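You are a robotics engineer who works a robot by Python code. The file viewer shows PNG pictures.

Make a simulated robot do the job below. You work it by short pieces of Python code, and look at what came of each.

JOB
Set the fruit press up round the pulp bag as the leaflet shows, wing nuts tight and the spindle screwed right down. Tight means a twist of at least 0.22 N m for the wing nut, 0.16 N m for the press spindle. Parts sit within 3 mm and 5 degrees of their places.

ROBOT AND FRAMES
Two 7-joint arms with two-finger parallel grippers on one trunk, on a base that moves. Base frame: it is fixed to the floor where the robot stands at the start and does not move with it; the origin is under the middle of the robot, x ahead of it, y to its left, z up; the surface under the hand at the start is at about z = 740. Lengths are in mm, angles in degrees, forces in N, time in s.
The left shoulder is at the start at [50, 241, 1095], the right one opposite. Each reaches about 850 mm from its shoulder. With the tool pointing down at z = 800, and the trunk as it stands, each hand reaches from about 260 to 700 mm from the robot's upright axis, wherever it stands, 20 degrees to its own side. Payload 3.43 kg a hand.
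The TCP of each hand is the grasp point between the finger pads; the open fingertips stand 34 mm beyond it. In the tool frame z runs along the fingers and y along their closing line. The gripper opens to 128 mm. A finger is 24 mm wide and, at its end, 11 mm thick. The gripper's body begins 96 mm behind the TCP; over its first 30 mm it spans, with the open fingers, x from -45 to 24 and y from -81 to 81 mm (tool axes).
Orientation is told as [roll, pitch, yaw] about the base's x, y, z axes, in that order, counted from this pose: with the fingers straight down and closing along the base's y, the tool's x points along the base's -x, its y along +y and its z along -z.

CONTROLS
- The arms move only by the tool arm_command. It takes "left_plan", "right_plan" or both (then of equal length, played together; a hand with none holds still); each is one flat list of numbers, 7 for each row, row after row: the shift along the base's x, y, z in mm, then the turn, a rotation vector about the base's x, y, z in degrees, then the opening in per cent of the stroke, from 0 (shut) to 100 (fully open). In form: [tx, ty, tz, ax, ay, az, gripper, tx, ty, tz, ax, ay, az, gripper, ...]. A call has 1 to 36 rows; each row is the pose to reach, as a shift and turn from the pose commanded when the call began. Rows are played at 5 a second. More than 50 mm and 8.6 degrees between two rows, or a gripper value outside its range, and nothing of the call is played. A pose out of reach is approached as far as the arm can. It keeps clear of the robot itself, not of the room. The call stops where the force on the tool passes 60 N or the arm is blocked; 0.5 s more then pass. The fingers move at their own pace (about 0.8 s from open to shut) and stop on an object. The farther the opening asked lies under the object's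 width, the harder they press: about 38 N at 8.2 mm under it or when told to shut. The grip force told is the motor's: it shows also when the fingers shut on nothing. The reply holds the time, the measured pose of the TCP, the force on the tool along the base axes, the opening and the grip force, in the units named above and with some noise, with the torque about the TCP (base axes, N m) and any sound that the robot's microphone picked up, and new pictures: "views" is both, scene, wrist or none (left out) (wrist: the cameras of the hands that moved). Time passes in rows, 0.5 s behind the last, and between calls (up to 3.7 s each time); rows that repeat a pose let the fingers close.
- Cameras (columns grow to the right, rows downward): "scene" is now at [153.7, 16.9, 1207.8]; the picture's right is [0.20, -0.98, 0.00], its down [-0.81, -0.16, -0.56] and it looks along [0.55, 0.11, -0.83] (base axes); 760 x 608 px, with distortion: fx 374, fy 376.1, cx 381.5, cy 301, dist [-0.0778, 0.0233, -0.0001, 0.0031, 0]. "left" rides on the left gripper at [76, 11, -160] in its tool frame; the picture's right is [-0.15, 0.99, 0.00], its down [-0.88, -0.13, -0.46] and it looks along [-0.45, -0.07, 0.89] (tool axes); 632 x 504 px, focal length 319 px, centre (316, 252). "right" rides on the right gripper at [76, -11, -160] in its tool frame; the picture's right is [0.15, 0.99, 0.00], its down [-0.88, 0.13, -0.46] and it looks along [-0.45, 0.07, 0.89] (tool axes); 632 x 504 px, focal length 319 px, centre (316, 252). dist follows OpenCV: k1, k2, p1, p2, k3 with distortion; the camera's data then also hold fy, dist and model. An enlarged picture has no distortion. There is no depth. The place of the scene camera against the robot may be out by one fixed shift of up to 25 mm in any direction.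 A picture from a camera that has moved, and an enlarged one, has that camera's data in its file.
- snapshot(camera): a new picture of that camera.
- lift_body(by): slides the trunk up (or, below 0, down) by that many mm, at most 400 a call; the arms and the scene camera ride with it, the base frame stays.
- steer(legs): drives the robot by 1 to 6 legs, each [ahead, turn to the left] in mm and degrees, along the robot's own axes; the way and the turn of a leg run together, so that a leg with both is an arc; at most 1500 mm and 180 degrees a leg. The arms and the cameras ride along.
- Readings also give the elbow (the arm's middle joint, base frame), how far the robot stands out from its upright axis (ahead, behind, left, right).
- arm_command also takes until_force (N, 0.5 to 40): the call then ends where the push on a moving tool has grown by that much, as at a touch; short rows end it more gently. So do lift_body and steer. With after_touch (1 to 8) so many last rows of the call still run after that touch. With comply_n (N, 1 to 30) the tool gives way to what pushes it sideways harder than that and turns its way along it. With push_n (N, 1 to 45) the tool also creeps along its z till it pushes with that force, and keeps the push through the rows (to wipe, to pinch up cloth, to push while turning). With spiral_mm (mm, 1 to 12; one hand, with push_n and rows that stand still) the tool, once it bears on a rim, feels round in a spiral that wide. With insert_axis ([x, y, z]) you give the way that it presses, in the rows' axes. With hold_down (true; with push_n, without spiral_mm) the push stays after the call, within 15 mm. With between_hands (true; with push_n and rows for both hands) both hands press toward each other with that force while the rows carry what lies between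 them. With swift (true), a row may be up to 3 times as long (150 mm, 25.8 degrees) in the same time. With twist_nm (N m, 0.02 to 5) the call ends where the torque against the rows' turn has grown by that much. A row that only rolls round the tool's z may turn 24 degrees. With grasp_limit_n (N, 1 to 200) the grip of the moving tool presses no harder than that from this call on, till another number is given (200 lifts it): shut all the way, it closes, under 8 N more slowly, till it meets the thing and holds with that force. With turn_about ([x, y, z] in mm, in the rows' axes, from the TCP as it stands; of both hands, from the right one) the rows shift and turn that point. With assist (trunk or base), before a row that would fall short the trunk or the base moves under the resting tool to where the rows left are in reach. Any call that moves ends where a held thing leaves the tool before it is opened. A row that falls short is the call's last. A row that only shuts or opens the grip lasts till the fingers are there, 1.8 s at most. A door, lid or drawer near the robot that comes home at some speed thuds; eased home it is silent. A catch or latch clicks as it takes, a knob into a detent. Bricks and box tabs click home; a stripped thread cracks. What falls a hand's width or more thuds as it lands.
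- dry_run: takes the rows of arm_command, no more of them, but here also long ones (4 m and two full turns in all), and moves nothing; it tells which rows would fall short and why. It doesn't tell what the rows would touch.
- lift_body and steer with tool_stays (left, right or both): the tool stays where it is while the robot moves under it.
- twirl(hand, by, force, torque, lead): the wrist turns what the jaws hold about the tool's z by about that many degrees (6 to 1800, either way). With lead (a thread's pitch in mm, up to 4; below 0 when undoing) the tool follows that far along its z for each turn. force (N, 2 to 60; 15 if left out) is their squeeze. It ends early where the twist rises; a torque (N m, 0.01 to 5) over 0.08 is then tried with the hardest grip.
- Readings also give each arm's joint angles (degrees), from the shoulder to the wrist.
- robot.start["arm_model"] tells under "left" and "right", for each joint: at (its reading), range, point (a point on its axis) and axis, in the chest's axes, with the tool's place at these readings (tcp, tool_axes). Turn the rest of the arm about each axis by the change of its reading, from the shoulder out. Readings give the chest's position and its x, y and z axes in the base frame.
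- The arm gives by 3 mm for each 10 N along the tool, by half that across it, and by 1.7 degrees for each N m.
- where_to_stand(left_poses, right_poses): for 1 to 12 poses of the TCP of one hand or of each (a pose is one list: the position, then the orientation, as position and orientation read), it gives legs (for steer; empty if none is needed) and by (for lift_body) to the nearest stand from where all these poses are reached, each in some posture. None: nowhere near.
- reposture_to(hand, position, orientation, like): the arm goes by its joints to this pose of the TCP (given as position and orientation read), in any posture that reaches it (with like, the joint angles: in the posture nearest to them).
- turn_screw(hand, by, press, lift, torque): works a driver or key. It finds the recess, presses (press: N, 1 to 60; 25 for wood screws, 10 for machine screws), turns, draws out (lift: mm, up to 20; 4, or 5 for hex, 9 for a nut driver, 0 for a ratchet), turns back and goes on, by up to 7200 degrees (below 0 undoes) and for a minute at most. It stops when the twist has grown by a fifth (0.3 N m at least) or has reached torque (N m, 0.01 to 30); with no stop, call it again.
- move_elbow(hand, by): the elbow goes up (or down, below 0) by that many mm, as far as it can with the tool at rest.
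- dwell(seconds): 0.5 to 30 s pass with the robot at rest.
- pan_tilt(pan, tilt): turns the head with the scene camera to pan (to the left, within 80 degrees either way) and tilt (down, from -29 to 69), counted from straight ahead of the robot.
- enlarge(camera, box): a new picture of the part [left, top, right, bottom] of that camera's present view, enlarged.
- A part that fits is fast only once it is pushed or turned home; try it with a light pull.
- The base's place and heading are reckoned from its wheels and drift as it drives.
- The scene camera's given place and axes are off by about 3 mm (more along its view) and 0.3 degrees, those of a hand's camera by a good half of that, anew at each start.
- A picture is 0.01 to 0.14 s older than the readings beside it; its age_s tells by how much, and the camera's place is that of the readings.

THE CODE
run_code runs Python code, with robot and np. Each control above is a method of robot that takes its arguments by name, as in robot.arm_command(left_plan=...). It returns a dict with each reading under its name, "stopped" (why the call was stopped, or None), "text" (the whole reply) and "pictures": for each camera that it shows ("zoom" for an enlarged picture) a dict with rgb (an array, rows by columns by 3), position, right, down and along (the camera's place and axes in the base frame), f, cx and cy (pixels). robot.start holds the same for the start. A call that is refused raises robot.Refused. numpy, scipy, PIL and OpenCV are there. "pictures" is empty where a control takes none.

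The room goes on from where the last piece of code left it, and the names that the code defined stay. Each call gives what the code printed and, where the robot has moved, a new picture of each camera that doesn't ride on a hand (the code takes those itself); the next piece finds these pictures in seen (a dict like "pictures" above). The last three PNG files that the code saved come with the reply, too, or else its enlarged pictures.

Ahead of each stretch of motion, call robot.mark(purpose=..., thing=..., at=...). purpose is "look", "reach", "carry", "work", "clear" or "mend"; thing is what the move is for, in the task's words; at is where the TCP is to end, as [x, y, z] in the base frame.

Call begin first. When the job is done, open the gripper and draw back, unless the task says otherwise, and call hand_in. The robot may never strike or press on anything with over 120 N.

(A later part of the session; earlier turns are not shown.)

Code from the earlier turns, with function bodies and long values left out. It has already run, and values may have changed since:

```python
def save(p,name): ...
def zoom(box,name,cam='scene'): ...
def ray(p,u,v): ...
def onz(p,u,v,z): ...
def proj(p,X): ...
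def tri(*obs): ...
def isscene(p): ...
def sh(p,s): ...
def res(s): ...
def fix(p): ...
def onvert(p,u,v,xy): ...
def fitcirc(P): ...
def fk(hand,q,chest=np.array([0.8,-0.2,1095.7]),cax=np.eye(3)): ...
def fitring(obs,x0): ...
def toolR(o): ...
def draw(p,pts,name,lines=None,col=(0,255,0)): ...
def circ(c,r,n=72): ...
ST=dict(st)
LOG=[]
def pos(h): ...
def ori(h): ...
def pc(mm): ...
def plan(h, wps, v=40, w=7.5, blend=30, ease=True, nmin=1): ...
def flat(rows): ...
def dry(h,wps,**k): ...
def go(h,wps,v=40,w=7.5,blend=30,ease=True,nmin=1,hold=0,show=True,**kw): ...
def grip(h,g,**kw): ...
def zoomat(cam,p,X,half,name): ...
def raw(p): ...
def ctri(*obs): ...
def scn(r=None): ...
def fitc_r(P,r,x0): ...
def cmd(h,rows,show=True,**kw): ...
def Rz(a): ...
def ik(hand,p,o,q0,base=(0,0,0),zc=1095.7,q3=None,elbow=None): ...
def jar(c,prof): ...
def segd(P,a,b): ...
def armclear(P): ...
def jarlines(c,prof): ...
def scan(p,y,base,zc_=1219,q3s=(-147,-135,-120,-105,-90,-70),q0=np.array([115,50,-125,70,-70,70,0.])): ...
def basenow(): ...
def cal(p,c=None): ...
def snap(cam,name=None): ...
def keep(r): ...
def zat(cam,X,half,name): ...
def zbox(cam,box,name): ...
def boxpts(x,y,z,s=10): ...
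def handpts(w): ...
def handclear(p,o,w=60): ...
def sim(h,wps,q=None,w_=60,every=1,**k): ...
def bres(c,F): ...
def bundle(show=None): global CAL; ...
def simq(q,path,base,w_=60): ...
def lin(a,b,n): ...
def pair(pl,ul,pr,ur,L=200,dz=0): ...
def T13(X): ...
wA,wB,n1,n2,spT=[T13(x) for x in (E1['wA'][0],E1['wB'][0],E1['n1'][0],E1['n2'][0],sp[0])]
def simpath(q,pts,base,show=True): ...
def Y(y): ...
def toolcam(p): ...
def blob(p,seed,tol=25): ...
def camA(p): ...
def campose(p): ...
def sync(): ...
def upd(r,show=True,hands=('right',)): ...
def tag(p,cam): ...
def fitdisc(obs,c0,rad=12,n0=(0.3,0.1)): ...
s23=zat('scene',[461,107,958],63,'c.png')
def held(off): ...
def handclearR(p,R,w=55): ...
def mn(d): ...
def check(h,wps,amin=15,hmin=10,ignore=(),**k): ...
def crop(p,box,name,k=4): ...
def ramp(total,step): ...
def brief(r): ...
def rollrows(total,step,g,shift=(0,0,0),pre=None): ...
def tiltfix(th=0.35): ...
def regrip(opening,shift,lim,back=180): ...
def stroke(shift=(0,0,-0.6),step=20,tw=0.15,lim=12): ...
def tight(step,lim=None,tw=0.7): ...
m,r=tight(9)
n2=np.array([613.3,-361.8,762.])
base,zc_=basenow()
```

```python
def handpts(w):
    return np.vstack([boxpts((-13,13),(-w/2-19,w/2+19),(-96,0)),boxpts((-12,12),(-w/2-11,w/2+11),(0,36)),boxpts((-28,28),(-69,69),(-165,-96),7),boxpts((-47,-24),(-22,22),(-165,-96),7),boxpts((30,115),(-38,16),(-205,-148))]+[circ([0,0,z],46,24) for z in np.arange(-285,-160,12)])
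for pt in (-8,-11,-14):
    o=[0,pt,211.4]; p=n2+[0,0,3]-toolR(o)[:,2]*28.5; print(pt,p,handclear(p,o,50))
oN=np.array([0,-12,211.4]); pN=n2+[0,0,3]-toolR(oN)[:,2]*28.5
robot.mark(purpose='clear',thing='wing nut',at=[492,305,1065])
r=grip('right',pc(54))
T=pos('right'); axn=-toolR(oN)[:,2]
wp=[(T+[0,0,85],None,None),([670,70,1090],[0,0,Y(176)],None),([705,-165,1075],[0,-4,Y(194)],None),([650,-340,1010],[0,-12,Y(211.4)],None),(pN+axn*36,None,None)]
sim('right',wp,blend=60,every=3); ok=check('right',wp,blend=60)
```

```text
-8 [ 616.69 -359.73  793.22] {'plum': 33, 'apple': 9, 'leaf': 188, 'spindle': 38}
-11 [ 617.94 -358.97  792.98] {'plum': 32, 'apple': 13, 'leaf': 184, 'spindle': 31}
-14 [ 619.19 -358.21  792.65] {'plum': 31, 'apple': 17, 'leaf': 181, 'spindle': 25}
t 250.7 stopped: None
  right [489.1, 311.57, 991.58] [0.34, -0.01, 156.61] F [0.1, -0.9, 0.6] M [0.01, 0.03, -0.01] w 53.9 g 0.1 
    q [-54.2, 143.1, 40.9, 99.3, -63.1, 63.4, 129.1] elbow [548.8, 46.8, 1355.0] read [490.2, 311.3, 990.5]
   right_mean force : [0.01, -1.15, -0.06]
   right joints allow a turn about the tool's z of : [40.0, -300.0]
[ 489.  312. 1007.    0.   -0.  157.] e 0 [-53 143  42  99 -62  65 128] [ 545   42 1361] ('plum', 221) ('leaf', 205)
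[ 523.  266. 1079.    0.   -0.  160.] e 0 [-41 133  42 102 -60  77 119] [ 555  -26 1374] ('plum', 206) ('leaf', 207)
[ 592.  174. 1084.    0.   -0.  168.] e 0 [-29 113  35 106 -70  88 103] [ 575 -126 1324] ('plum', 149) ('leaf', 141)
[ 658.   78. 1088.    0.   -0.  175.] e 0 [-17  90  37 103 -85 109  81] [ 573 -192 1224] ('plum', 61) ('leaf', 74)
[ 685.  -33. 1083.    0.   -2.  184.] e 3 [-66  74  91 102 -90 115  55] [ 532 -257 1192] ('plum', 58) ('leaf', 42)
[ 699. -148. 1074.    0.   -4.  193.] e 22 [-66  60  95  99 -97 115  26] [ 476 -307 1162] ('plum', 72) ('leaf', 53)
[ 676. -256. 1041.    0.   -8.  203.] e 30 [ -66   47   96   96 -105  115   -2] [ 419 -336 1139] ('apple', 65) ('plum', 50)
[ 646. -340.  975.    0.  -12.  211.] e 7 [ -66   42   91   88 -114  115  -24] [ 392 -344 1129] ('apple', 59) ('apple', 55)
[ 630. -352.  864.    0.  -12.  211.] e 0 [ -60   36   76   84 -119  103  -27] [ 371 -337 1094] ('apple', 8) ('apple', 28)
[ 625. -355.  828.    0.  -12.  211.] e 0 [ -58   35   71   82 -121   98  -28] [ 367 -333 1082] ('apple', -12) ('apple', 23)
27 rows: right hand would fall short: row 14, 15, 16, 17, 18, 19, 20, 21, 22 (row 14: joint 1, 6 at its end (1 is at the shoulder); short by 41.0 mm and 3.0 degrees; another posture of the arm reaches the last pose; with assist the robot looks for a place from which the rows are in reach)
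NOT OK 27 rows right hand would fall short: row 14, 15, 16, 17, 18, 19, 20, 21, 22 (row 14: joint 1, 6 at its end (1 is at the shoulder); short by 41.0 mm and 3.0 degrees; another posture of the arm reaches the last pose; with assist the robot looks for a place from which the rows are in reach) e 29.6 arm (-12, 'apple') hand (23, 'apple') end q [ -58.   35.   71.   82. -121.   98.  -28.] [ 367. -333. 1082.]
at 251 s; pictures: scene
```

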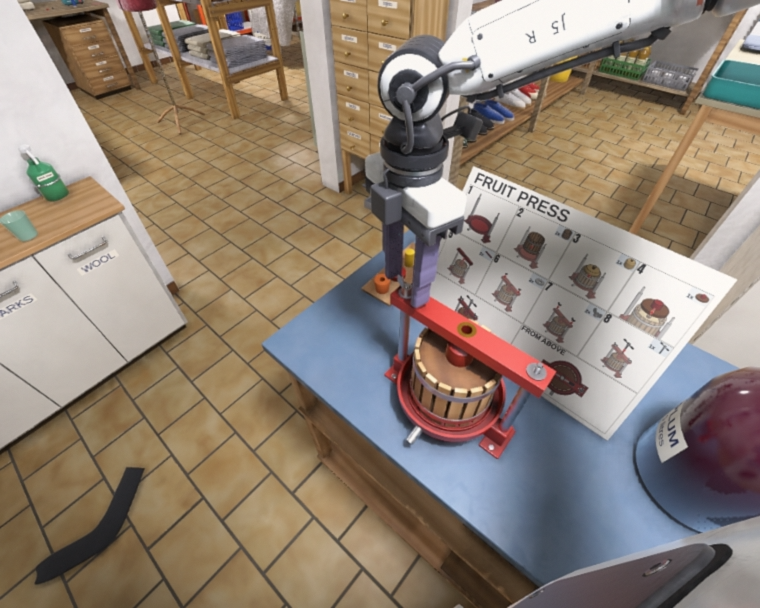

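```python
for zz in (1150,1190):
    wp=[(T+[0,0,100],None,None),([640,70,zz],[0,0,Y(176)],None),([695,-165,zz-30],[0,-4,Y(194)],None),([650,-340,1020],[0,-12,Y(211.4)],None),(pN+axn*36,None,None)]
    sim('right',wp,blend=70,every=3)
```

```text
[ 489.  312. 1008.    0.   -0.  157.] e 0 [-53 143  42  99 -62  65 128] [ 545   42 1361] ('plum', 221) ('leaf', 205)
[ 513.  274. 1099.    0.   -0.  160.] e 0 [-40 135  43 100 -58  79 121] [ 549  -19 1383] ('plum', 213) ('leaf', 226)
[ 574.  175. 1125.    0.   -0.  168.] e 0 [-26 115  38 106 -66  93 105] [ 570 -124 1339] ('plum', 160) ('leaf', 176)
[ 633.   72. 1144.    0.   -0.  176.] e 0 [ -2  94  29 105 -78 115  85] [ 572 -191 1250] ('plum', 85) ('leaf', 131)
[ 666.  -42. 1136.    0.   -2.  185.] e 0 [ 48 119 -39 102 -67  99  51] [ 492 -275 1323] ('plum', 175) ('plum', 90)
[ 687. -157. 1115.    0.   -4.  194.] e 0 [ 58 128 -57  94 -69  98  22] [ 449 -310 1322] ('plum', 178) ('plum', 72)
[ 670. -263. 1064.    0.   -8.  204.] e 0 [ 65 134 -75  90 -73  95  -4] [ 413 -334 1309] ('plum', 161) ('plum', 63)
[ 645. -340.  980.    0.  -12.  211.] e 0 [ 71 137 -93  87 -79  86 -20] [ 397 -348 1285] ('plum', 135) ('apple', 55)
[ 630. -352.  865.    0.  -12.  211.] e 0 [  81  133 -114   85  -84   72  -20] [ 409 -350 1241] ('apple', 84) ('apple', 28)
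[ 625. -355.  828.    0.  -12.  211.] e 0 [  85  132 -121   82  -86   67  -20] [ 416 -348 1223] ('apple', 60) ('apple', 23)
27 rows: every row is in reach
[ 489.  312. 1007.    0.   -0.  157.] e 0 [-53 143  42  99 -62  65 128] [ 545   42 1361] ('plum', 221) ('leaf', 205)
[ 510.  278. 1103.    0.   -0.  159.] e 0 [-40 136  44  99 -57  79 121] [ 547  -16 1386] ('plum', 215) ('leaf', 230)
[ 570.  183. 1144.    0.   -0.  167.] e 0 [-26 118  40 104 -63  94 106] [ 566 -116 1351] ('plum', 171) ('leaf', 191)
[ 627.   85. 1179.    0.   -0.  175.] e 0 [-11 101  40 101 -73 115  87] [ 571 -179 1283] ('plum', 114) ('leaf', 164)
[ 663.  -28. 1177.    0.   -2.  184.] e 0 [ 47 113 -27  98 -69 110  57] [ 513 -261 1307] ('plum', 156) ('plum', 104)
[ 687. -143. 1158.    0.   -4.  192.] e 0 [ 60 124 -48  92 -71 109  27] [ 465 -304 1310] ('plum', 184) ('plum', 74)
[ 675. -243. 1097.    0.   -8.  202.] e 0 [ 68 132 -68  90 -75 103   2] [ 423 -334 1296] ('plum', 173) ('plum', 58)
[ 652. -326. 1016.    0.  -11.  210.] e 0 [ 75 137 -86  87 -82  95 -17] [ 396 -350 1275] ('plum', 147) ('plum', 72)
[ 634. -349.  902.    0.  -12.  211.] e 0 [  83  136 -106   86  -88   81  -20] [ 396 -356 1236] ('apple', 100) ('apple', 34)
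[ 625. -355.  828.    0.  -12.  211.] e 0 [  91  134 -120   82  -91   72  -20] [ 404 -353 1204] ('apple', 50) ('apple', 23)
28 rows: every row is in reach
at 251 s; pictures: scene
```

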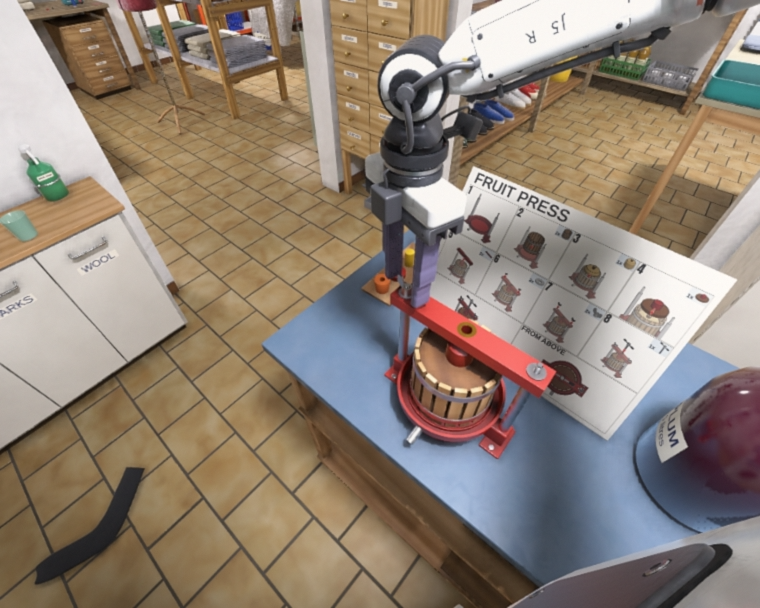

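```python
oN=np.array([0,-13,211.4]); pN=n2+[0,0,3]-toolR(oN)[:,2]*28.5; axn=-toolR(oN)[:,2]
robot.mark(purpose='reach',thing='wing nut',at=[float(x) for x in pN])
wp=[(T+[0,0,100],None,None),([640,70,1190],[0,0,Y(176)],None),([695,-165,1160],[0,-4,Y(194)],None),([650,-340,1020],[0,-13,Y(211.4)],None),([642,-345,960],None,None)]
if check('right',wp,blend=70,v=36):
    r=go('right',wp,blend=70,v=36,views='wrist'); R38=r['pictures']['right']
    r38a=zat('right',spT,110,'r38a.png')
    wp=[(pN+axn*36,None,None)]
    if not r['stopped'] and check('right',wp+[(pN,None,None)],v=30):
        r=go('right',wp,v=30,views='wrist'); R39=r['pictures']['right']; save(R39,'a.png')
        r39a=zbox('right',[250,150,380,254],'b.png')
    s39=zat('scene',[486,308,960],63,'c.png')
```

```text
OK 28 rows every row is in reach e 0.0 arm (118, 'plum') hand (45, 'apple') end q [ 78. 136. -96.  87. -85.  89. -20.] [ 396. -353. 1257.]
t 257.0 stopped: None
  right [645.97, -348.47, 959.6] [-0.29, -13.18, -148.6] F [0.7, -0.2, 0.4] M [-0.01, 0.01, 0.0] w 53.9 g 0.0 
    q [70.5, 134.8, -97.4, 84.3, -78.4, 82.9, -22.2] elbow [407.4, -343.5, 1284.6] read [646.0, -350.2, 959.3]
   right joints allow a turn about the tool's z of : [200.0, -150.0]
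OK 8 rows every row is in reach e 0.0 arm (44, 'apple') hand (16, 'apple') end q [  88.  128. -130.   78.  -83.   62.  -21.] [ 432. -340. 1212.]
t 258.8 stopped: None
  right [624.04, -352.83, 828.73] [-0.26, -13.19, -148.55] F [-0.5, -0.4, 0.3] M [-0.01, 0.02, -0.02] w 53.9 g 0.0 
    q [82.0, 129.5, -121.9, 81.5, -82.5, 65.8, -20.2] elbow [424.2, -343.4, 1231.1] read [624.5, -353.5, 828.0]
   right joints allow a turn about the tool's z of : [260.0, -150.0]
at 259 s; pictures: scene, a.png, b.png, c.png
```

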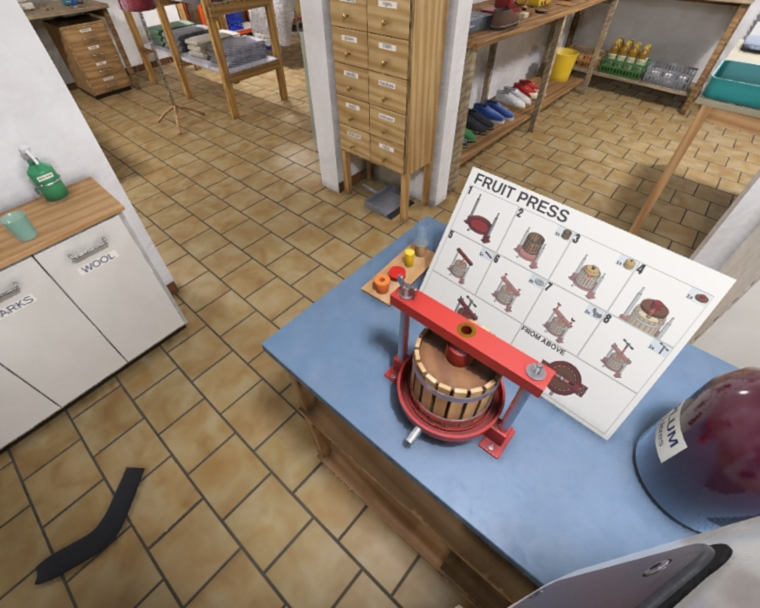

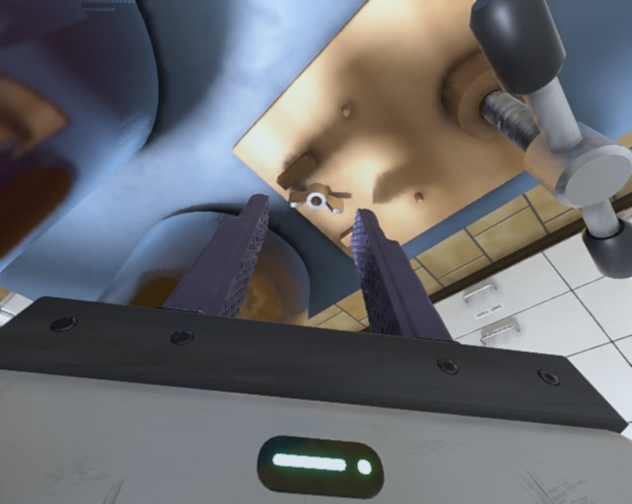

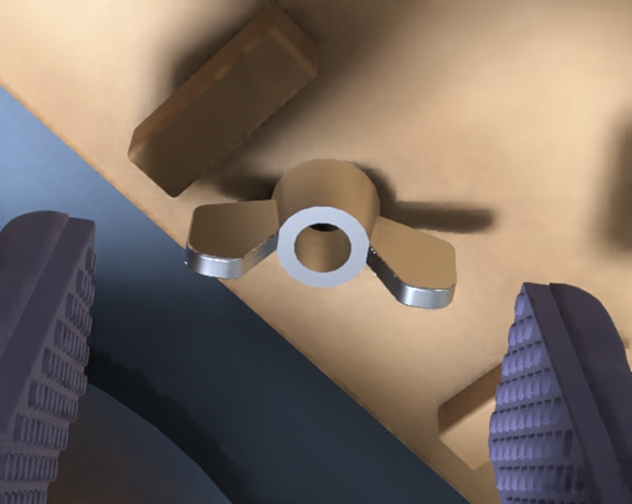

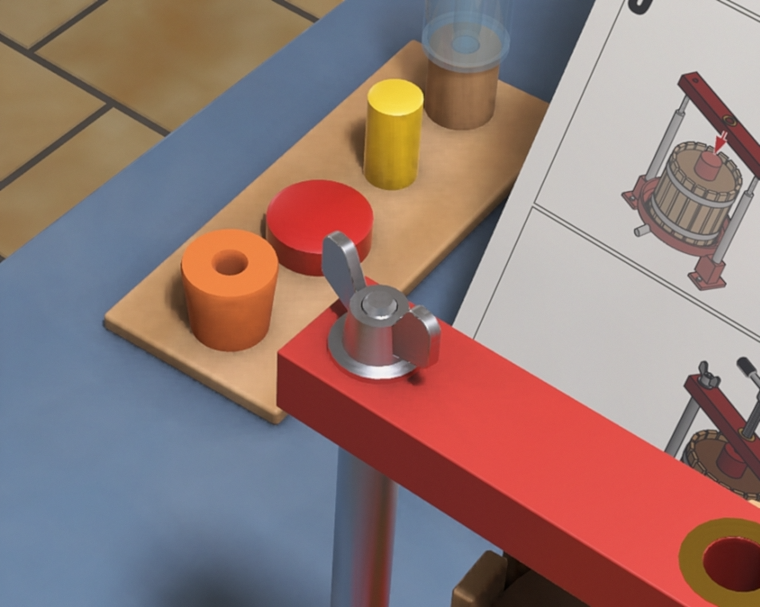

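```python
c=cal(r39a); n2b=onz(c,323,247.5,762); wa,wb=onz(c,217,266,771.5),onz(c,423,297,771.5); az=np.degrees(np.arctan2(*(wa-wb)[1::-1])); print(n2b,az)
pN=n2b+[0,0,4]+axn*(797.3-766)/axn[2]
wp=[(pN,[0,-13,Y(az+90)],pc(50))]
if check('right',wp,v=7):
    r=go('right',wp,v=7,until_force=4)
    if not r['stopped']:
        r=grip('right',0,grasp_limit_n=20,views='wrist'); save(r['pictures']['right'],'a.png')
    r40a=zbox('right',[258,175,364,260],'b.png')
```

```text
[ 613.42 -362.39  762.  ] 121.02655131463243
OK 7 rows every row is in reach e 0.0 arm (47, 'apple') hand (17, 'apple') end q [  86.  128. -129.   78.  -83.   62.  -21.] [ 431. -339. 1216.]
t 260.7 stopped: None
  right [619.19, -357.39, 796.54] [0.1, -13.01, -149.04] F [0.8, -0.1, 2.8] M [0.07, 0.03, -0.04] w 50.8 g 0.1 
    q [86.6, 128.2, -128.8, 78.5, -83.4, 62.2, -20.3] elbow [430.7, -337.9, 1217.8] read [619.4, -357.2, 797.0]
   right joints allow a turn about the tool's z of : [250.0, -150.0]
t 262.0 stopped: None
  right [618.09, -358.0, 796.62] [0.02, -12.95, -149.12] F [1.4, 1.7, 3.3] M [-0.01, -0.05, 0.01] w 39.1 g 18.5 
    q [86.6, 128.2, -128.8, 78.5, -83.2, 62.1, -20.5] elbow [430.7, -337.9, 1217.8] read [619.6, -356.8, 797.0]
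   right_mean force : [-0.54, 0.39, 3.16]
   right joints allow a turn about the tool's z of : [250.0, -150.0]
at 262 s; pictures: scene, a.png, b.png
```

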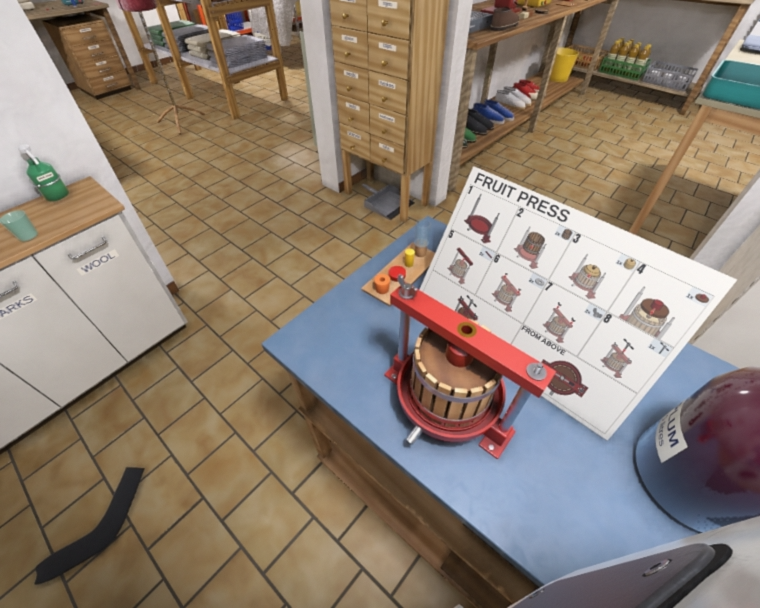

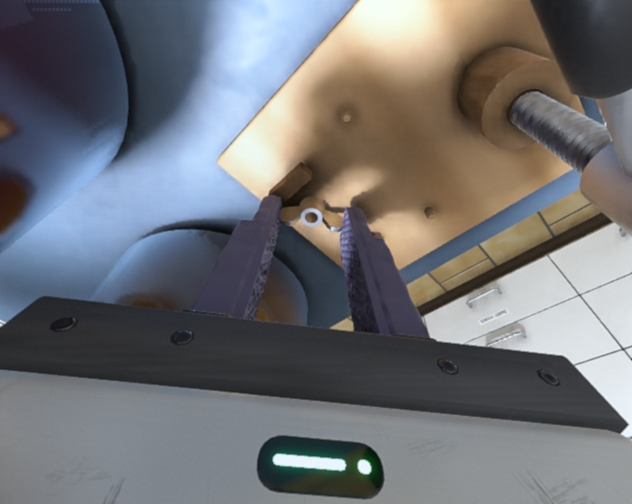

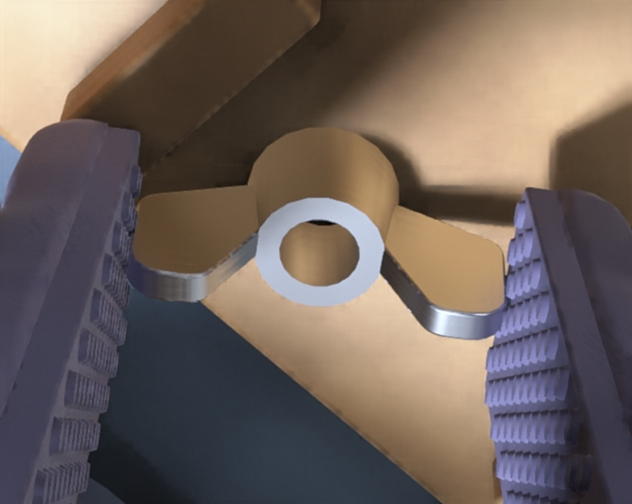

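```python
T=pos('right');Rt=toolR(ori('right'))
top=onz(cal(r40a),320,252,762); offN=Rt.T@(top-T); offNb=Rt.T@(top-[0,0,12.7]-T); print(offN,offNb)
SR=np.array([467.2,111.5,962.5]); oR=[0,-13,178]; pH=SR-toolR(oR)@offNb+[0,0,8]
robot.mark(purpose='carry',thing='wing nut',at=[float(pH[0]),float(pH[1]),1000.])
r=go('right',[(T+axn*50,None,None)],v=20); r41a=zbox('right',[258,175,364,260],'a.png')
wp=[([655,-338,1025],None,None),([700,-165,1090],[0,-13,Y(198)],None),([630,20,1090],[0,-13,Y(186)],None),([pH[0],pH[1],1065],[0,-13,Y(178)],None),(pH,None,None)]
if abs(ST['right_gripper_width']-39.2)<1 and check('right',wp,blend=60):
    r=go('right',wp,blend=60,views='wrist')
    r42a=zbox('right',[258,165,364,250],'b.png'); s42=zat('scene',[461,107,970],63,'c.png'); print(SR-held(offNb))
```

```text
[ 0.87 -0.1  35.32] [ 3.72 -0.1  47.7 ]
t 263.3 stopped: None
  right [628.19, -351.83, 844.65] [0.0, -13.02, -149.07] F [1.3, -0.8, -0.5] M [-0.03, -0.02, 0.02] w 39.1 g 18.8 
    q [79.4, 129.9, -118.5, 82.2, -81.5, 67.3, -19.9] elbow [426.6, -340.9, 1241.3] read [628.1, -351.8, 844.4]
   right joints allow a turn about the tool's z of : [260.0, -150.0]
OK 22 rows every row is in reach e 0.0 arm (51, 'plum') hand (32, 'apple') end q [ 42.  89. -35. 130. -74.  92. 106.] [ 575. -186. 1215.]
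t 268.1 stopped: None
  right [474.6, 111.58, 1016.07] [0.05, -13.08, 178.07] F [0.5, 0.2, -0.8] M [0.01, 0.02, -0.03] w 39.1 g 18.2 
    q [31.1, 88.3, -24.2, 129.9, -74.1, 92.8, 105.9] elbow [576.3, -186.0, 1210.7] read [475.1, 110.5, 1015.7]
   right joints allow a turn about the tool's z of : [60.0, -280.0]
[-0.23 -0.38 -6.27]
at 268 s; pictures: scene, a.png, b.png, c.png
```

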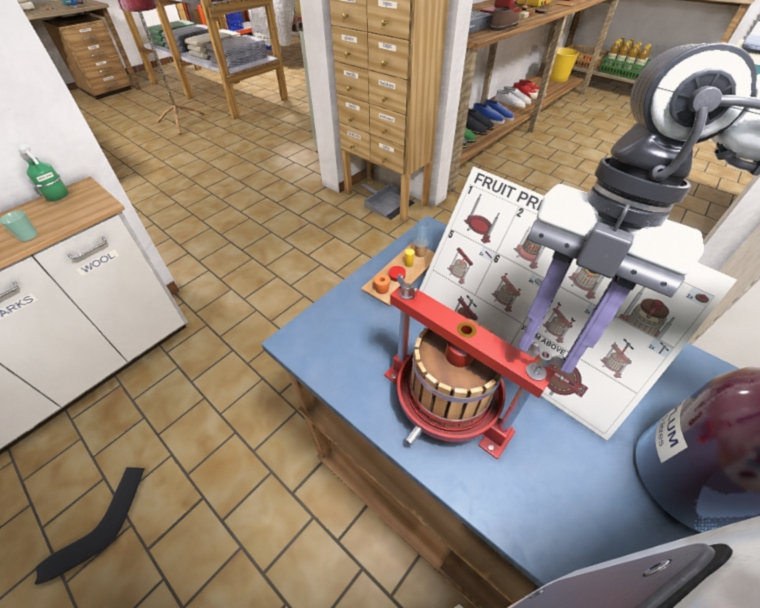

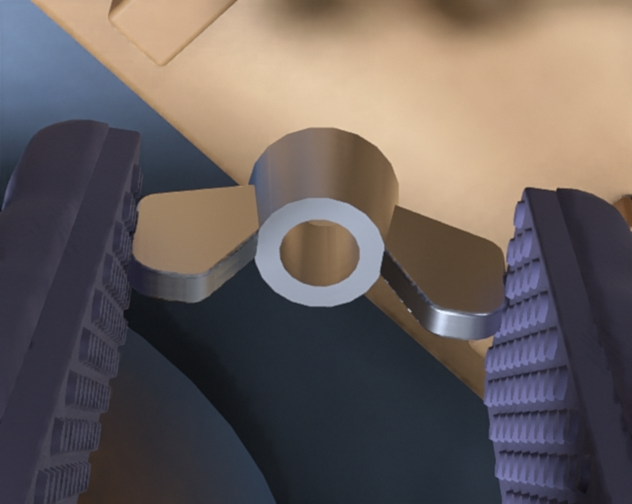

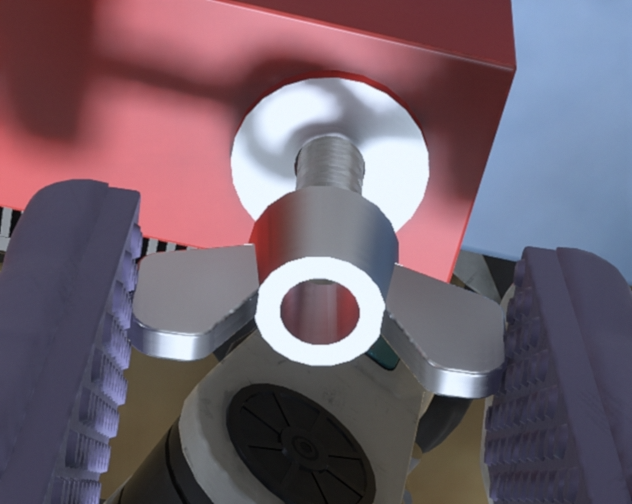

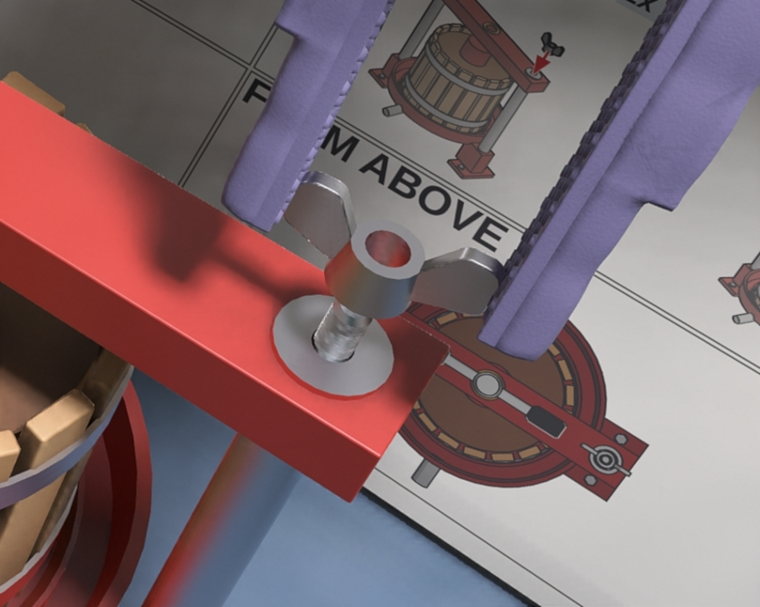

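```python
r=upd(robot.move_elbow(hand='right',by=140))
r42a=zbox('right',[258,165,364,250],'b.png'); s42=zat('scene',[461,107,970],63,'c.png')
```

```text
t 271.8 stopped: None
  right [474.6, 111.46, 1016.47] [0.04, -13.08, 178.09] F [0.3, -1.0, -0.2] M [0.01, 0.0, 0.0] w 39.1 g 18.4 
    q [32.0, 88.4, -25.5, 129.9, -74.2, 92.4, 105.8] elbow [571.8, -185.9, 1213.6] read [475.1, 110.4, 1016.0]
   right hand out of reach, approached as far as the arm can : row 1
at 272 s; pictures: scene, b.png, c.png
```

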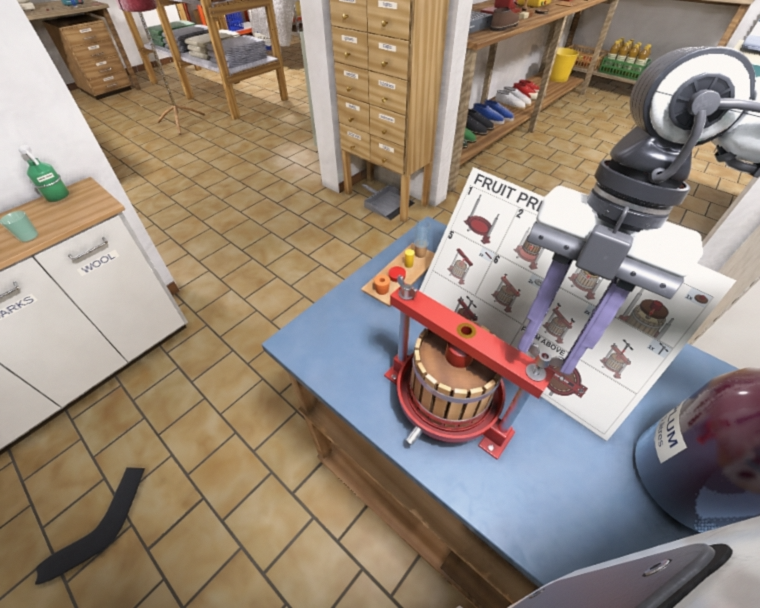

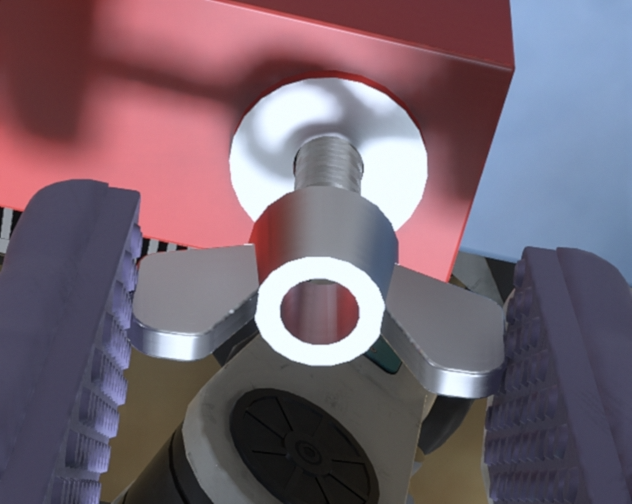

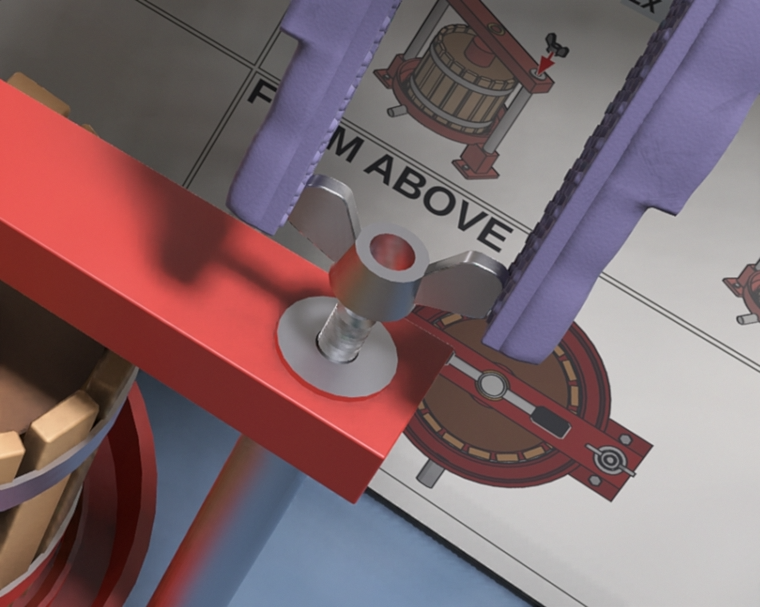

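```python
T=pos('right'); base,zc_=basenow()
simpath(np.array(ST['right_joint angles']),[[*T,0,-13,178],[*(T-[0,0,8]),0,-13,178],[*(T-[0,0,18]),0,-13,178],[471,111.5,996,0,-6,178],[467,111.5,995,0,0,178],[467,111.5,995,0,0,358],[467,111.5,990,0,0,178]],base)
nt=ctri((r42a,320,311.5),(s42,392,252.5)); wc=ctri((r42a,328,162.5),(s42,337.5,346)); print(nt,wc,wc[0]-nt[0])
c=cal(s23); print('stud-washer',onz(c,372,276,962.5)-onz(c,351,315.5,947.3))
print(ctri((r42a,324,245),(s42,372,288))[0]-nt[0])
```

```text
[ 475.  111. 1008.    0.  -13.  178.] [ 31.  89. -26. 130. -75.  91. 106.] [ 576. -186. 1214.] e 0 (51, 'plum') (165, 'leaf')
[475. 111. 998.   0. -13. 178.] [ 30.  89. -27. 130. -77.  89. 105.] [ 576. -187. 1214.] e 0 (51, 'plum') (158, 'leaf')
[471. 112. 996.   0.  -6. 178.] [ 32.  85. -27. 135. -84.  94. 113.] [ 579. -176. 1198.] e 0 (35, 'plum') (182, 'leaf')
[467. 112. 995.   0.   0. 178.] [ 35.  80. -29. 140. -90. 100. 119.] [ 583. -161. 1179.] e 0 (17, 'plum') (182, 'plum')
[467. 112. 995.   0.   0. 358.] [ 35.  80. -29. 140. -90. 100. -61.] [ 583. -161. 1179.] e 0 (18, 'plum') (177, 'leaf')
[467. 112. 990.   0.   0. 178.] [ 34.  80. -29. 140. -91.  99. 119.] [ 582. -162. 1178.] e 0 (17, 'plum') (176, 'leaf')
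(array([465.85, 110.35, 979.6 ]), [1.3553774370384917, 1.3553774370384843]) (array([464.98, 110.62, 945.59]), [1.4782267008127532, 1.478226700812708]) [ -0.87   0.27 -34.01]
stud-washer [-0.25  0.3  15.2 ]
[  0.29   0.02 -13.12]
at 272 s; pictures: none, as the robot has not moved
```

```python
r=cmd('right',[[-0.8,0.3,-2,0,0,0,0],[-1.1,0.4,-4,0,0,0,0]])
r43a=zbox('right',[258,165,364,250],'b.png'); s43=zat('scene',[461,107,970],63,'c.png')
```

```text
t 272.7 stopped: None
  right [473.45, 111.76, 1011.61] [0.06, -12.94, 178.17] F [0.8, -0.5, -0.7] M [0.01, 0.02, 0.02] w 39.1 g 18.7 
    q [31.7, 87.9, -25.8, 130.2, -74.9, 92.2, 106.2] elbow [574.9, -183.2, 1211.5] read [473.2, 112.0, 1012.7]
   right joints allow a turn about the tool's z of : [60.0, -280.0]
at 273 s; pictures: scene, b.png, c.png
```

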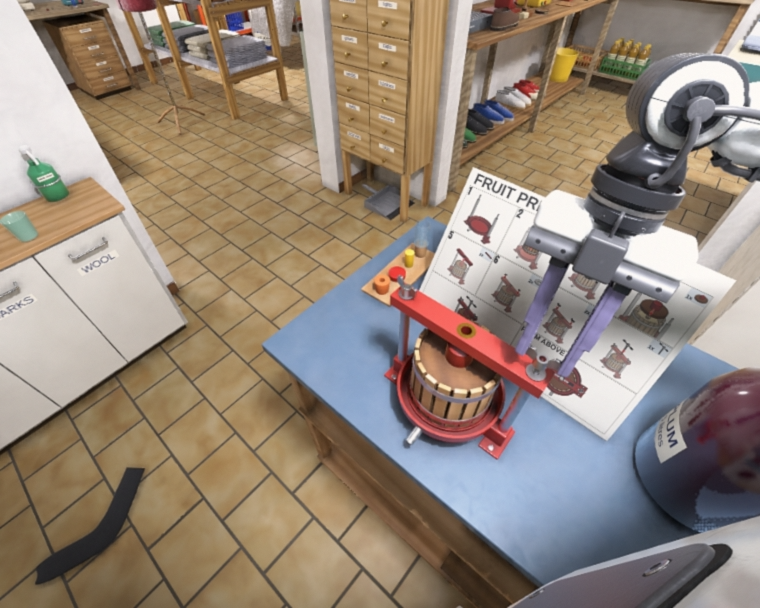

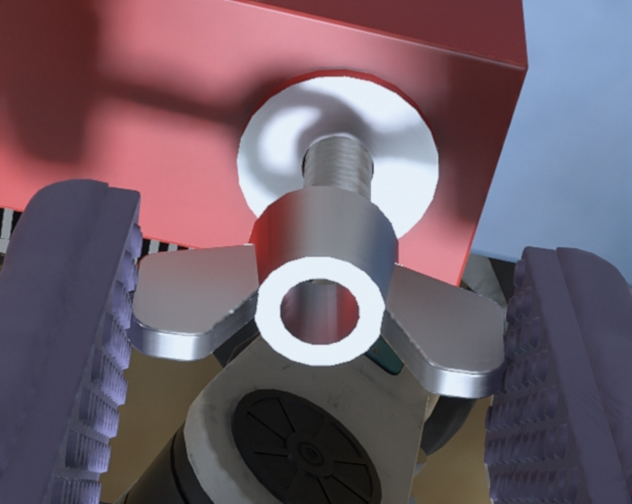

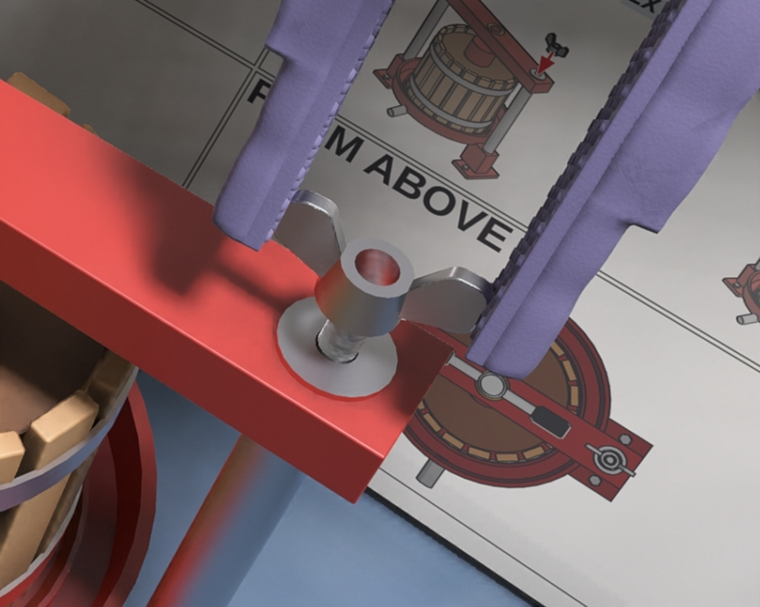

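```python
nt=ctri((r43a,320,311.5),(s43,377,268)); wc=ctri((r43a,337.5,161.5),(s43,337.5,346)); print(wc[0]-nt[0])
```

```text
[  1.43  -0.81 -30.58]
at 273 s; pictures: none, as the robot has not moved
```

```python
r=cmd('right',[[1.0,-0.5,-z,0,0,0,0] for z in (0.3,1.2,2.4,3.6,5,6.4,7.8,9.2,10.6,12,13.4,14.8,16.2,17.6)],until_force=5)
r44a=zbox('right',[258,165,364,250],'b.png'); s44=zat('scene',[461,107,970],63,'c.png')
```

```text
t 276.1 stopped: stopped in row 14 (right hand): the force on the tool changed by as much as was asked; the commanded pose now lies on the row's line, as far along as the tool got
  right [473.74, 111.37, 1000.04] [0.05, -13.06, 178.07] F [0.0, 0.9, 0.4] M [0.01, 0.05, -0.03] w 39.1 g 18.1 
    q [30.0, 88.9, -27.1, 130.2, -76.2, 89.4, 105.0] elbow [576.2, -183.9, 1215.4] read [474.3, 111.1, 1000.5]
   right joints allow a turn about the tool's z of : [60.0, -270.0]
at 276 s; pictures: scene, b.png, c.png
```

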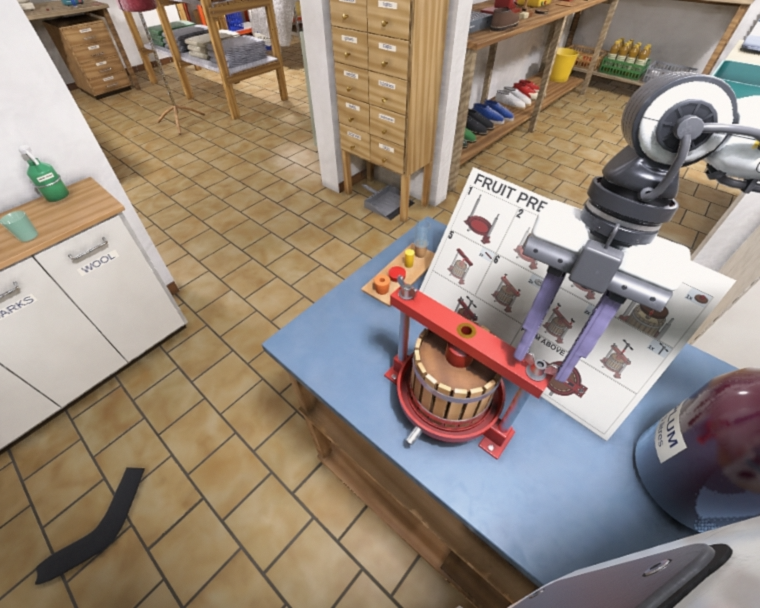

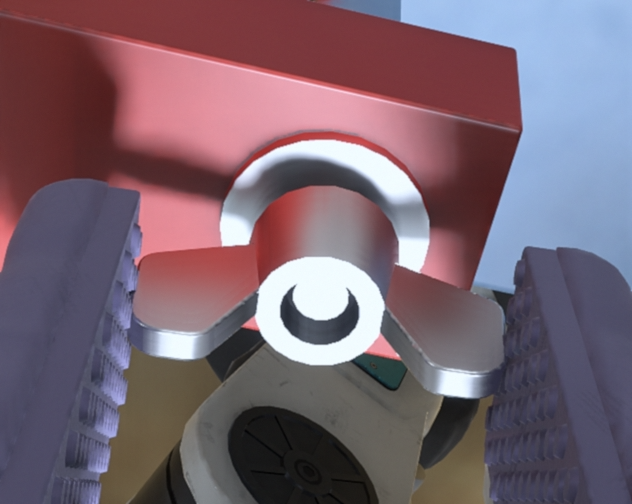

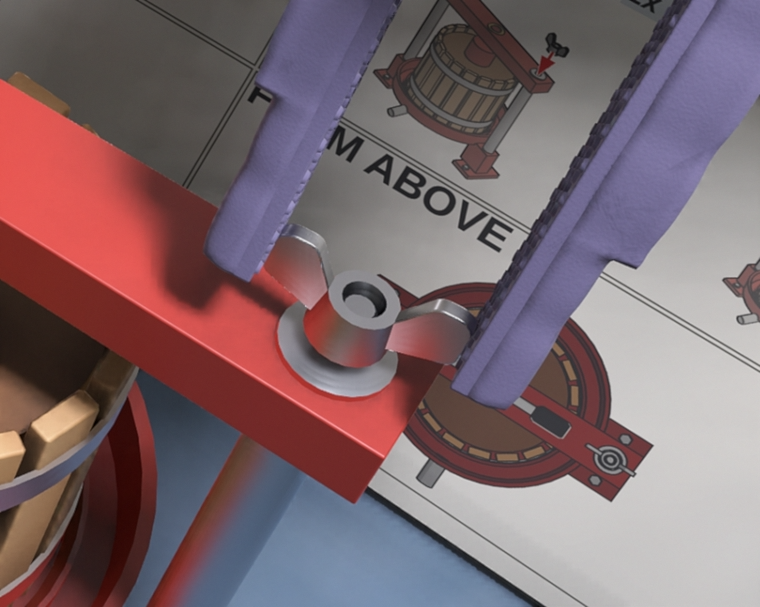

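```python
T=pos('right'); qa=np.array(ST['right_joint angles']); hub=held(offN); print(hub)
p20=hub-toolR([0,-22,178])@offN
simpath(qa,[[*T,0,-13,178],[*(p20+[0,0,2]),0,-22,178]],base)
qh=simpath(qa,[[*T,0,-13,178],[*(T+[14,0,60]),0,-13,178]],base)
qb,P,e=ik('right',np.array([467,111.5,1055]),358,np.array([-3,122,5,138,-68,70,-85.]),base,zc_); print(qb,e)
for t in np.linspace(0,1,9):
    P,tc,A=fk('right',qh+(qb-qh)*t,np.array([base[0],base[1],zc_]),Rz(base[2]).T); print('  ',round(t,2),tc.round(),A[:,2],P[3].round(),mn(armclear(P)))
```

```text
[466.62 111.68 965.43]
[ 479.  111. 1001.    0.  -22.  178.] [ 29.  91. -29. 123. -68.  87.  96.] [ 573. -192. 1224.] e 0 (60, 'plum') (128, 'leaf')
[ 488.  111. 1060.    0.  -13.  178.] [ 38.  85. -21. 126. -70. 102. 107.] [ 580. -176. 1206.] e 0 (43, 'plum') (171, 'leaf')
[ -0.1  123.71   4.44 137.59 -63.13  68.44 -72.04] 2.4194974591114675e-05
   0.0 [ 488.  111. 1061.] [-0.22  0.01 -0.97] [ 580. -176. 1206.] (44, 'plum')
   0.12 [ 491.  106. 1061.] [-0.2   0.03 -0.98] [ 574. -191. 1226.] (63, 'plum')
   0.25 [ 492.  103. 1062.] [-0.18  0.04 -0.98] [ 567. -201. 1248.] (85, 'plum')
   0.38 [ 493.  101. 1063.] [-0.15  0.04 -0.99] [ 561. -207. 1272.] (108, 'plum')
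   0.5 [ 492.  100. 1064.] [-0.11  0.04 -0.99] [ 554. -208. 1297.] (129, 'plum')
   0.62 [ 489.  101. 1064.] [-0.08  0.04 -1.  ] [ 547. -205. 1322.] (150, 'plum')
   0.75 [ 484.  104. 1063.] [-0.05  0.03 -1.  ] [ 541. -196. 1347.] (168, 'plum')
   0.88 [ 477.  108. 1060.] [-0.02  0.02 -1.  ] [ 534. -183. 1371.] (185, 'plum')
   1.0 [ 467.  112. 1055.] [-0.  0. -1.] [ 528. -165. 1393.] (200, 'plum')
at 276 s; pictures: none, as the robot has not moved
```

```python
robot.mark(purpose='reach',thing='wing nut',at=[467,111.5,995])
r=grip('right',pc(54))
r=go('right',[(T+[13,0,60],None,None)],v=25)
r=upd(robot.reposture_to(hand='right',position=[467,111.5,1058],orientation=[0,0,-2],like=[float(x) for x in qb]))
wp=[([467,111.5,1018],[0,0,-2],None)]
if check('right',wp+[([467,111.5,990],None,None)],v=20):
    r=go('right',wp,v=20)
r45a=zbox('right',[258,165,364,250],'b.png'); s45=zat('scene',[461,107,970],63,'c.png')
```

```text
t 276.9 stopped: None
  right [476.24, 109.76, 1000.37] [0.02, -13.03, 178.17] F [-0.5, -0.1, 0.1] M [0.01, -0.02, -0.03] w 54.2 g 0.0 
    q [29.8, 89.4, -27.2, 130.2, -76.1, 89.0, 104.7] elbow [576.1, -188.0, 1218.5] read [474.6, 110.6, 1000.3]
   right_mean force : [-0.29, 0.86, -0.24]
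   right joints allow a turn about the tool's z of : [60.0, -270.0]
t 278.3 stopped: None
  right [484.9, 112.83, 1059.43] [-0.15, -13.13, 178.18] F [-0.2, -0.4, 0.4] M [0.03, 0.02, -0.01] w 54.2 g 0.1 
    q [37.8, 85.1, -20.8, 126.4, -69.8, 102.5, 107.1] elbow [580.2, -174.9, 1202.0] read [485.3, 111.6, 1059.7]
   right joints allow a turn about the tool's z of : [60.0, -280.0]
t 282.3 stopped: None
  right [467.68, 111.72, 1058.49] [0.09, -0.05, -1.89] F [-0.1, 0.0, -0.4] M [0.03, 0.02, 0.02] w 54.2 g 0.0 
    q [0.2, 122.2, 5.3, 137.6, -63.6, 70.2, -71.6] elbow [528.6, -167.4, 1386.8] read [467.4, 111.1, 1058.8]
OK 6 rows every row is in reach e 0.0 arm (186, 'plum') hand (179, 'plum') end q [-13. 121.   3. 140. -77.  60. -65.] [ 551. -137. 1374.]
t 283.5 stopped: None
  right [467.49, 110.02, 1019.69] [0.04, 0.01, -1.88] F [0.0, -0.7, -0.7] M [0.0, -0.04, -0.01] w 54.2 g 0.0 
    q [-6.3, 121.1, 3.0, 139.4, -71.5, 64.4, -68.1] elbow [540.6, -151.4, 1375.8] read [467.9, 110.5, 1017.2]
   right joints allow a turn about the tool's z of : [250.0, -110.0]
at 283 s; pictures: scene, b.png, c.png
```

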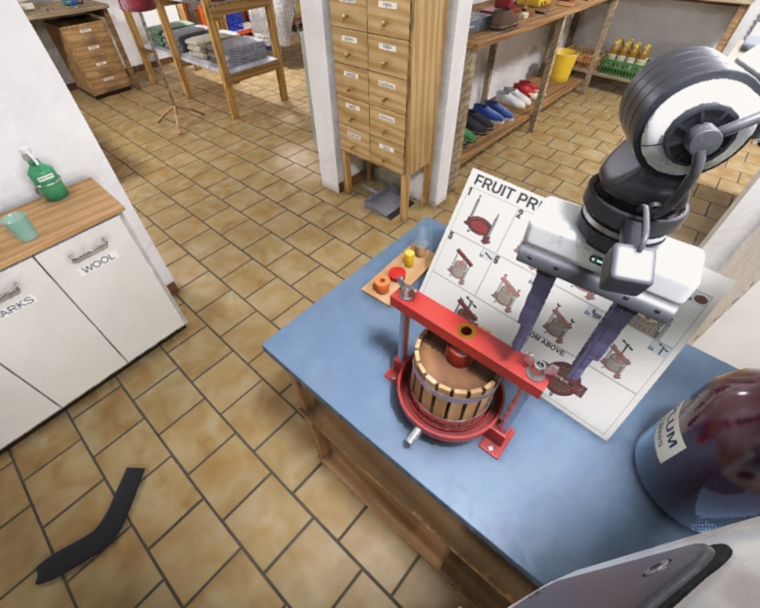

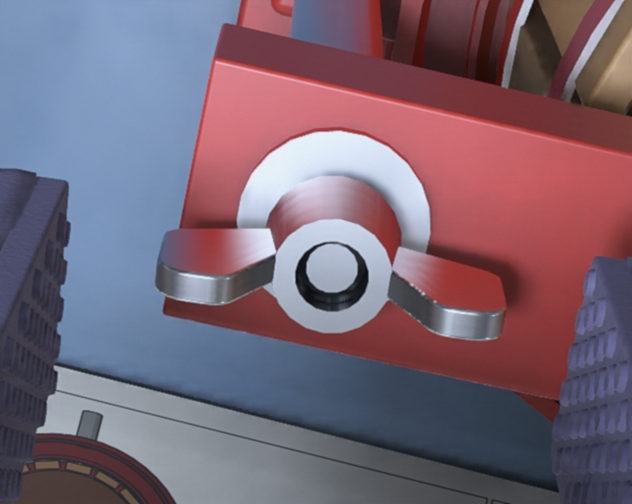

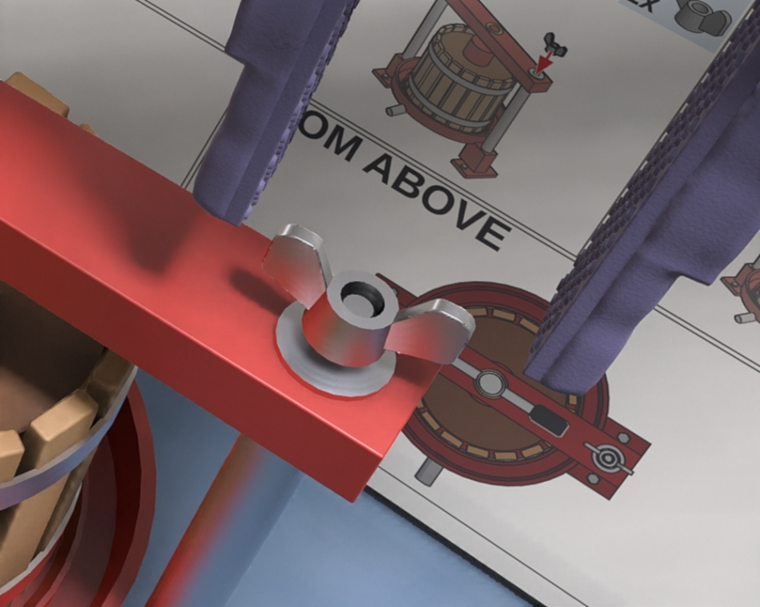

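```python
c=cal(r45a); h=onz(c,332,276.5,965.6); wa,wb=onz(c,455,323,975),onz(c,200,289,975); az=np.degrees(np.arctan2(*(wa-wb)[1::-1])); print(h,az)
r=go('right',[([h[0],h[1],995.8],[0,0,az-90],pc(50))],v=10)
r=grip('right',0,grasp_limit_n=14)
r46a=zbox('right',[258,175,364,260],'a.png')
robot.mark(purpose='work',thing='wing nut',at=[467,111.5,990])
if abs(ST['right_gripper_width']-39.4)<1:
    r=cmd('right',[[0,0,0,0,0,0,0]]*2+rollrows(180,12,0),push_n=4,twist_nm=0.2)
    r46b=zbox('right',[258,175,364,260],'b.png'); s46=zat('scene',[461,107,965],63,'c.png')
```

```text
[469.28 111.47 965.6 ] 88.54179811668727
t 284.7 stopped: None
  right [467.79, 113.42, 993.85] [0.03, 0.12, -1.86] F [0.0, 0.3, -0.3] M [-0.03, -0.03, 0.0] w 51.1 g 0.0 
    q [-12.6, 121.1, 3.4, 139.2, -76.5, 60.6, -65.8] elbow [550.5, -136.9, 1372.3] read [468.0, 112.8, 994.0]
   right joints allow a turn about the tool's z of : [250.0, -110.0]
t 286.4 stopped: None
  right [468.51, 111.93, 994.49] [-0.43, 0.1, -1.87] F [0.9, -3.3, 1.3] M [0.06, -0.01, 0.04] w 39.3 g 11.4 
    q [-12.9, 121.2, 3.6, 139.1, -76.2, 60.8, -65.9] elbow [552.4, -138.1, 1375.5] read [467.8, 111.1, 993.9]
   right_mean force : [-0.14, -1.93, 0.35]
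   right joints allow a turn about the tool's z of : [250.0, -110.0]
t 290.4 stopped: None
  right [468.98, 111.76, 991.47] [0.13, 0.12, 178.62] F [-0.2, -3.0, 2.9] M [0.04, 0.02, 0.06] w 39.3 g 11.8 
    q [-14.1, 147.7, -7.1, 139.4, -58.1, 35.0, 99.9] elbow [475.9, -68.6, 1467.4] read [467.3, 110.8, 992.2]
   right joints allow a turn about the tool's z of : [70.0, -290.0]
at 290 s; pictures: scene, a.png, b.png, c.png
```

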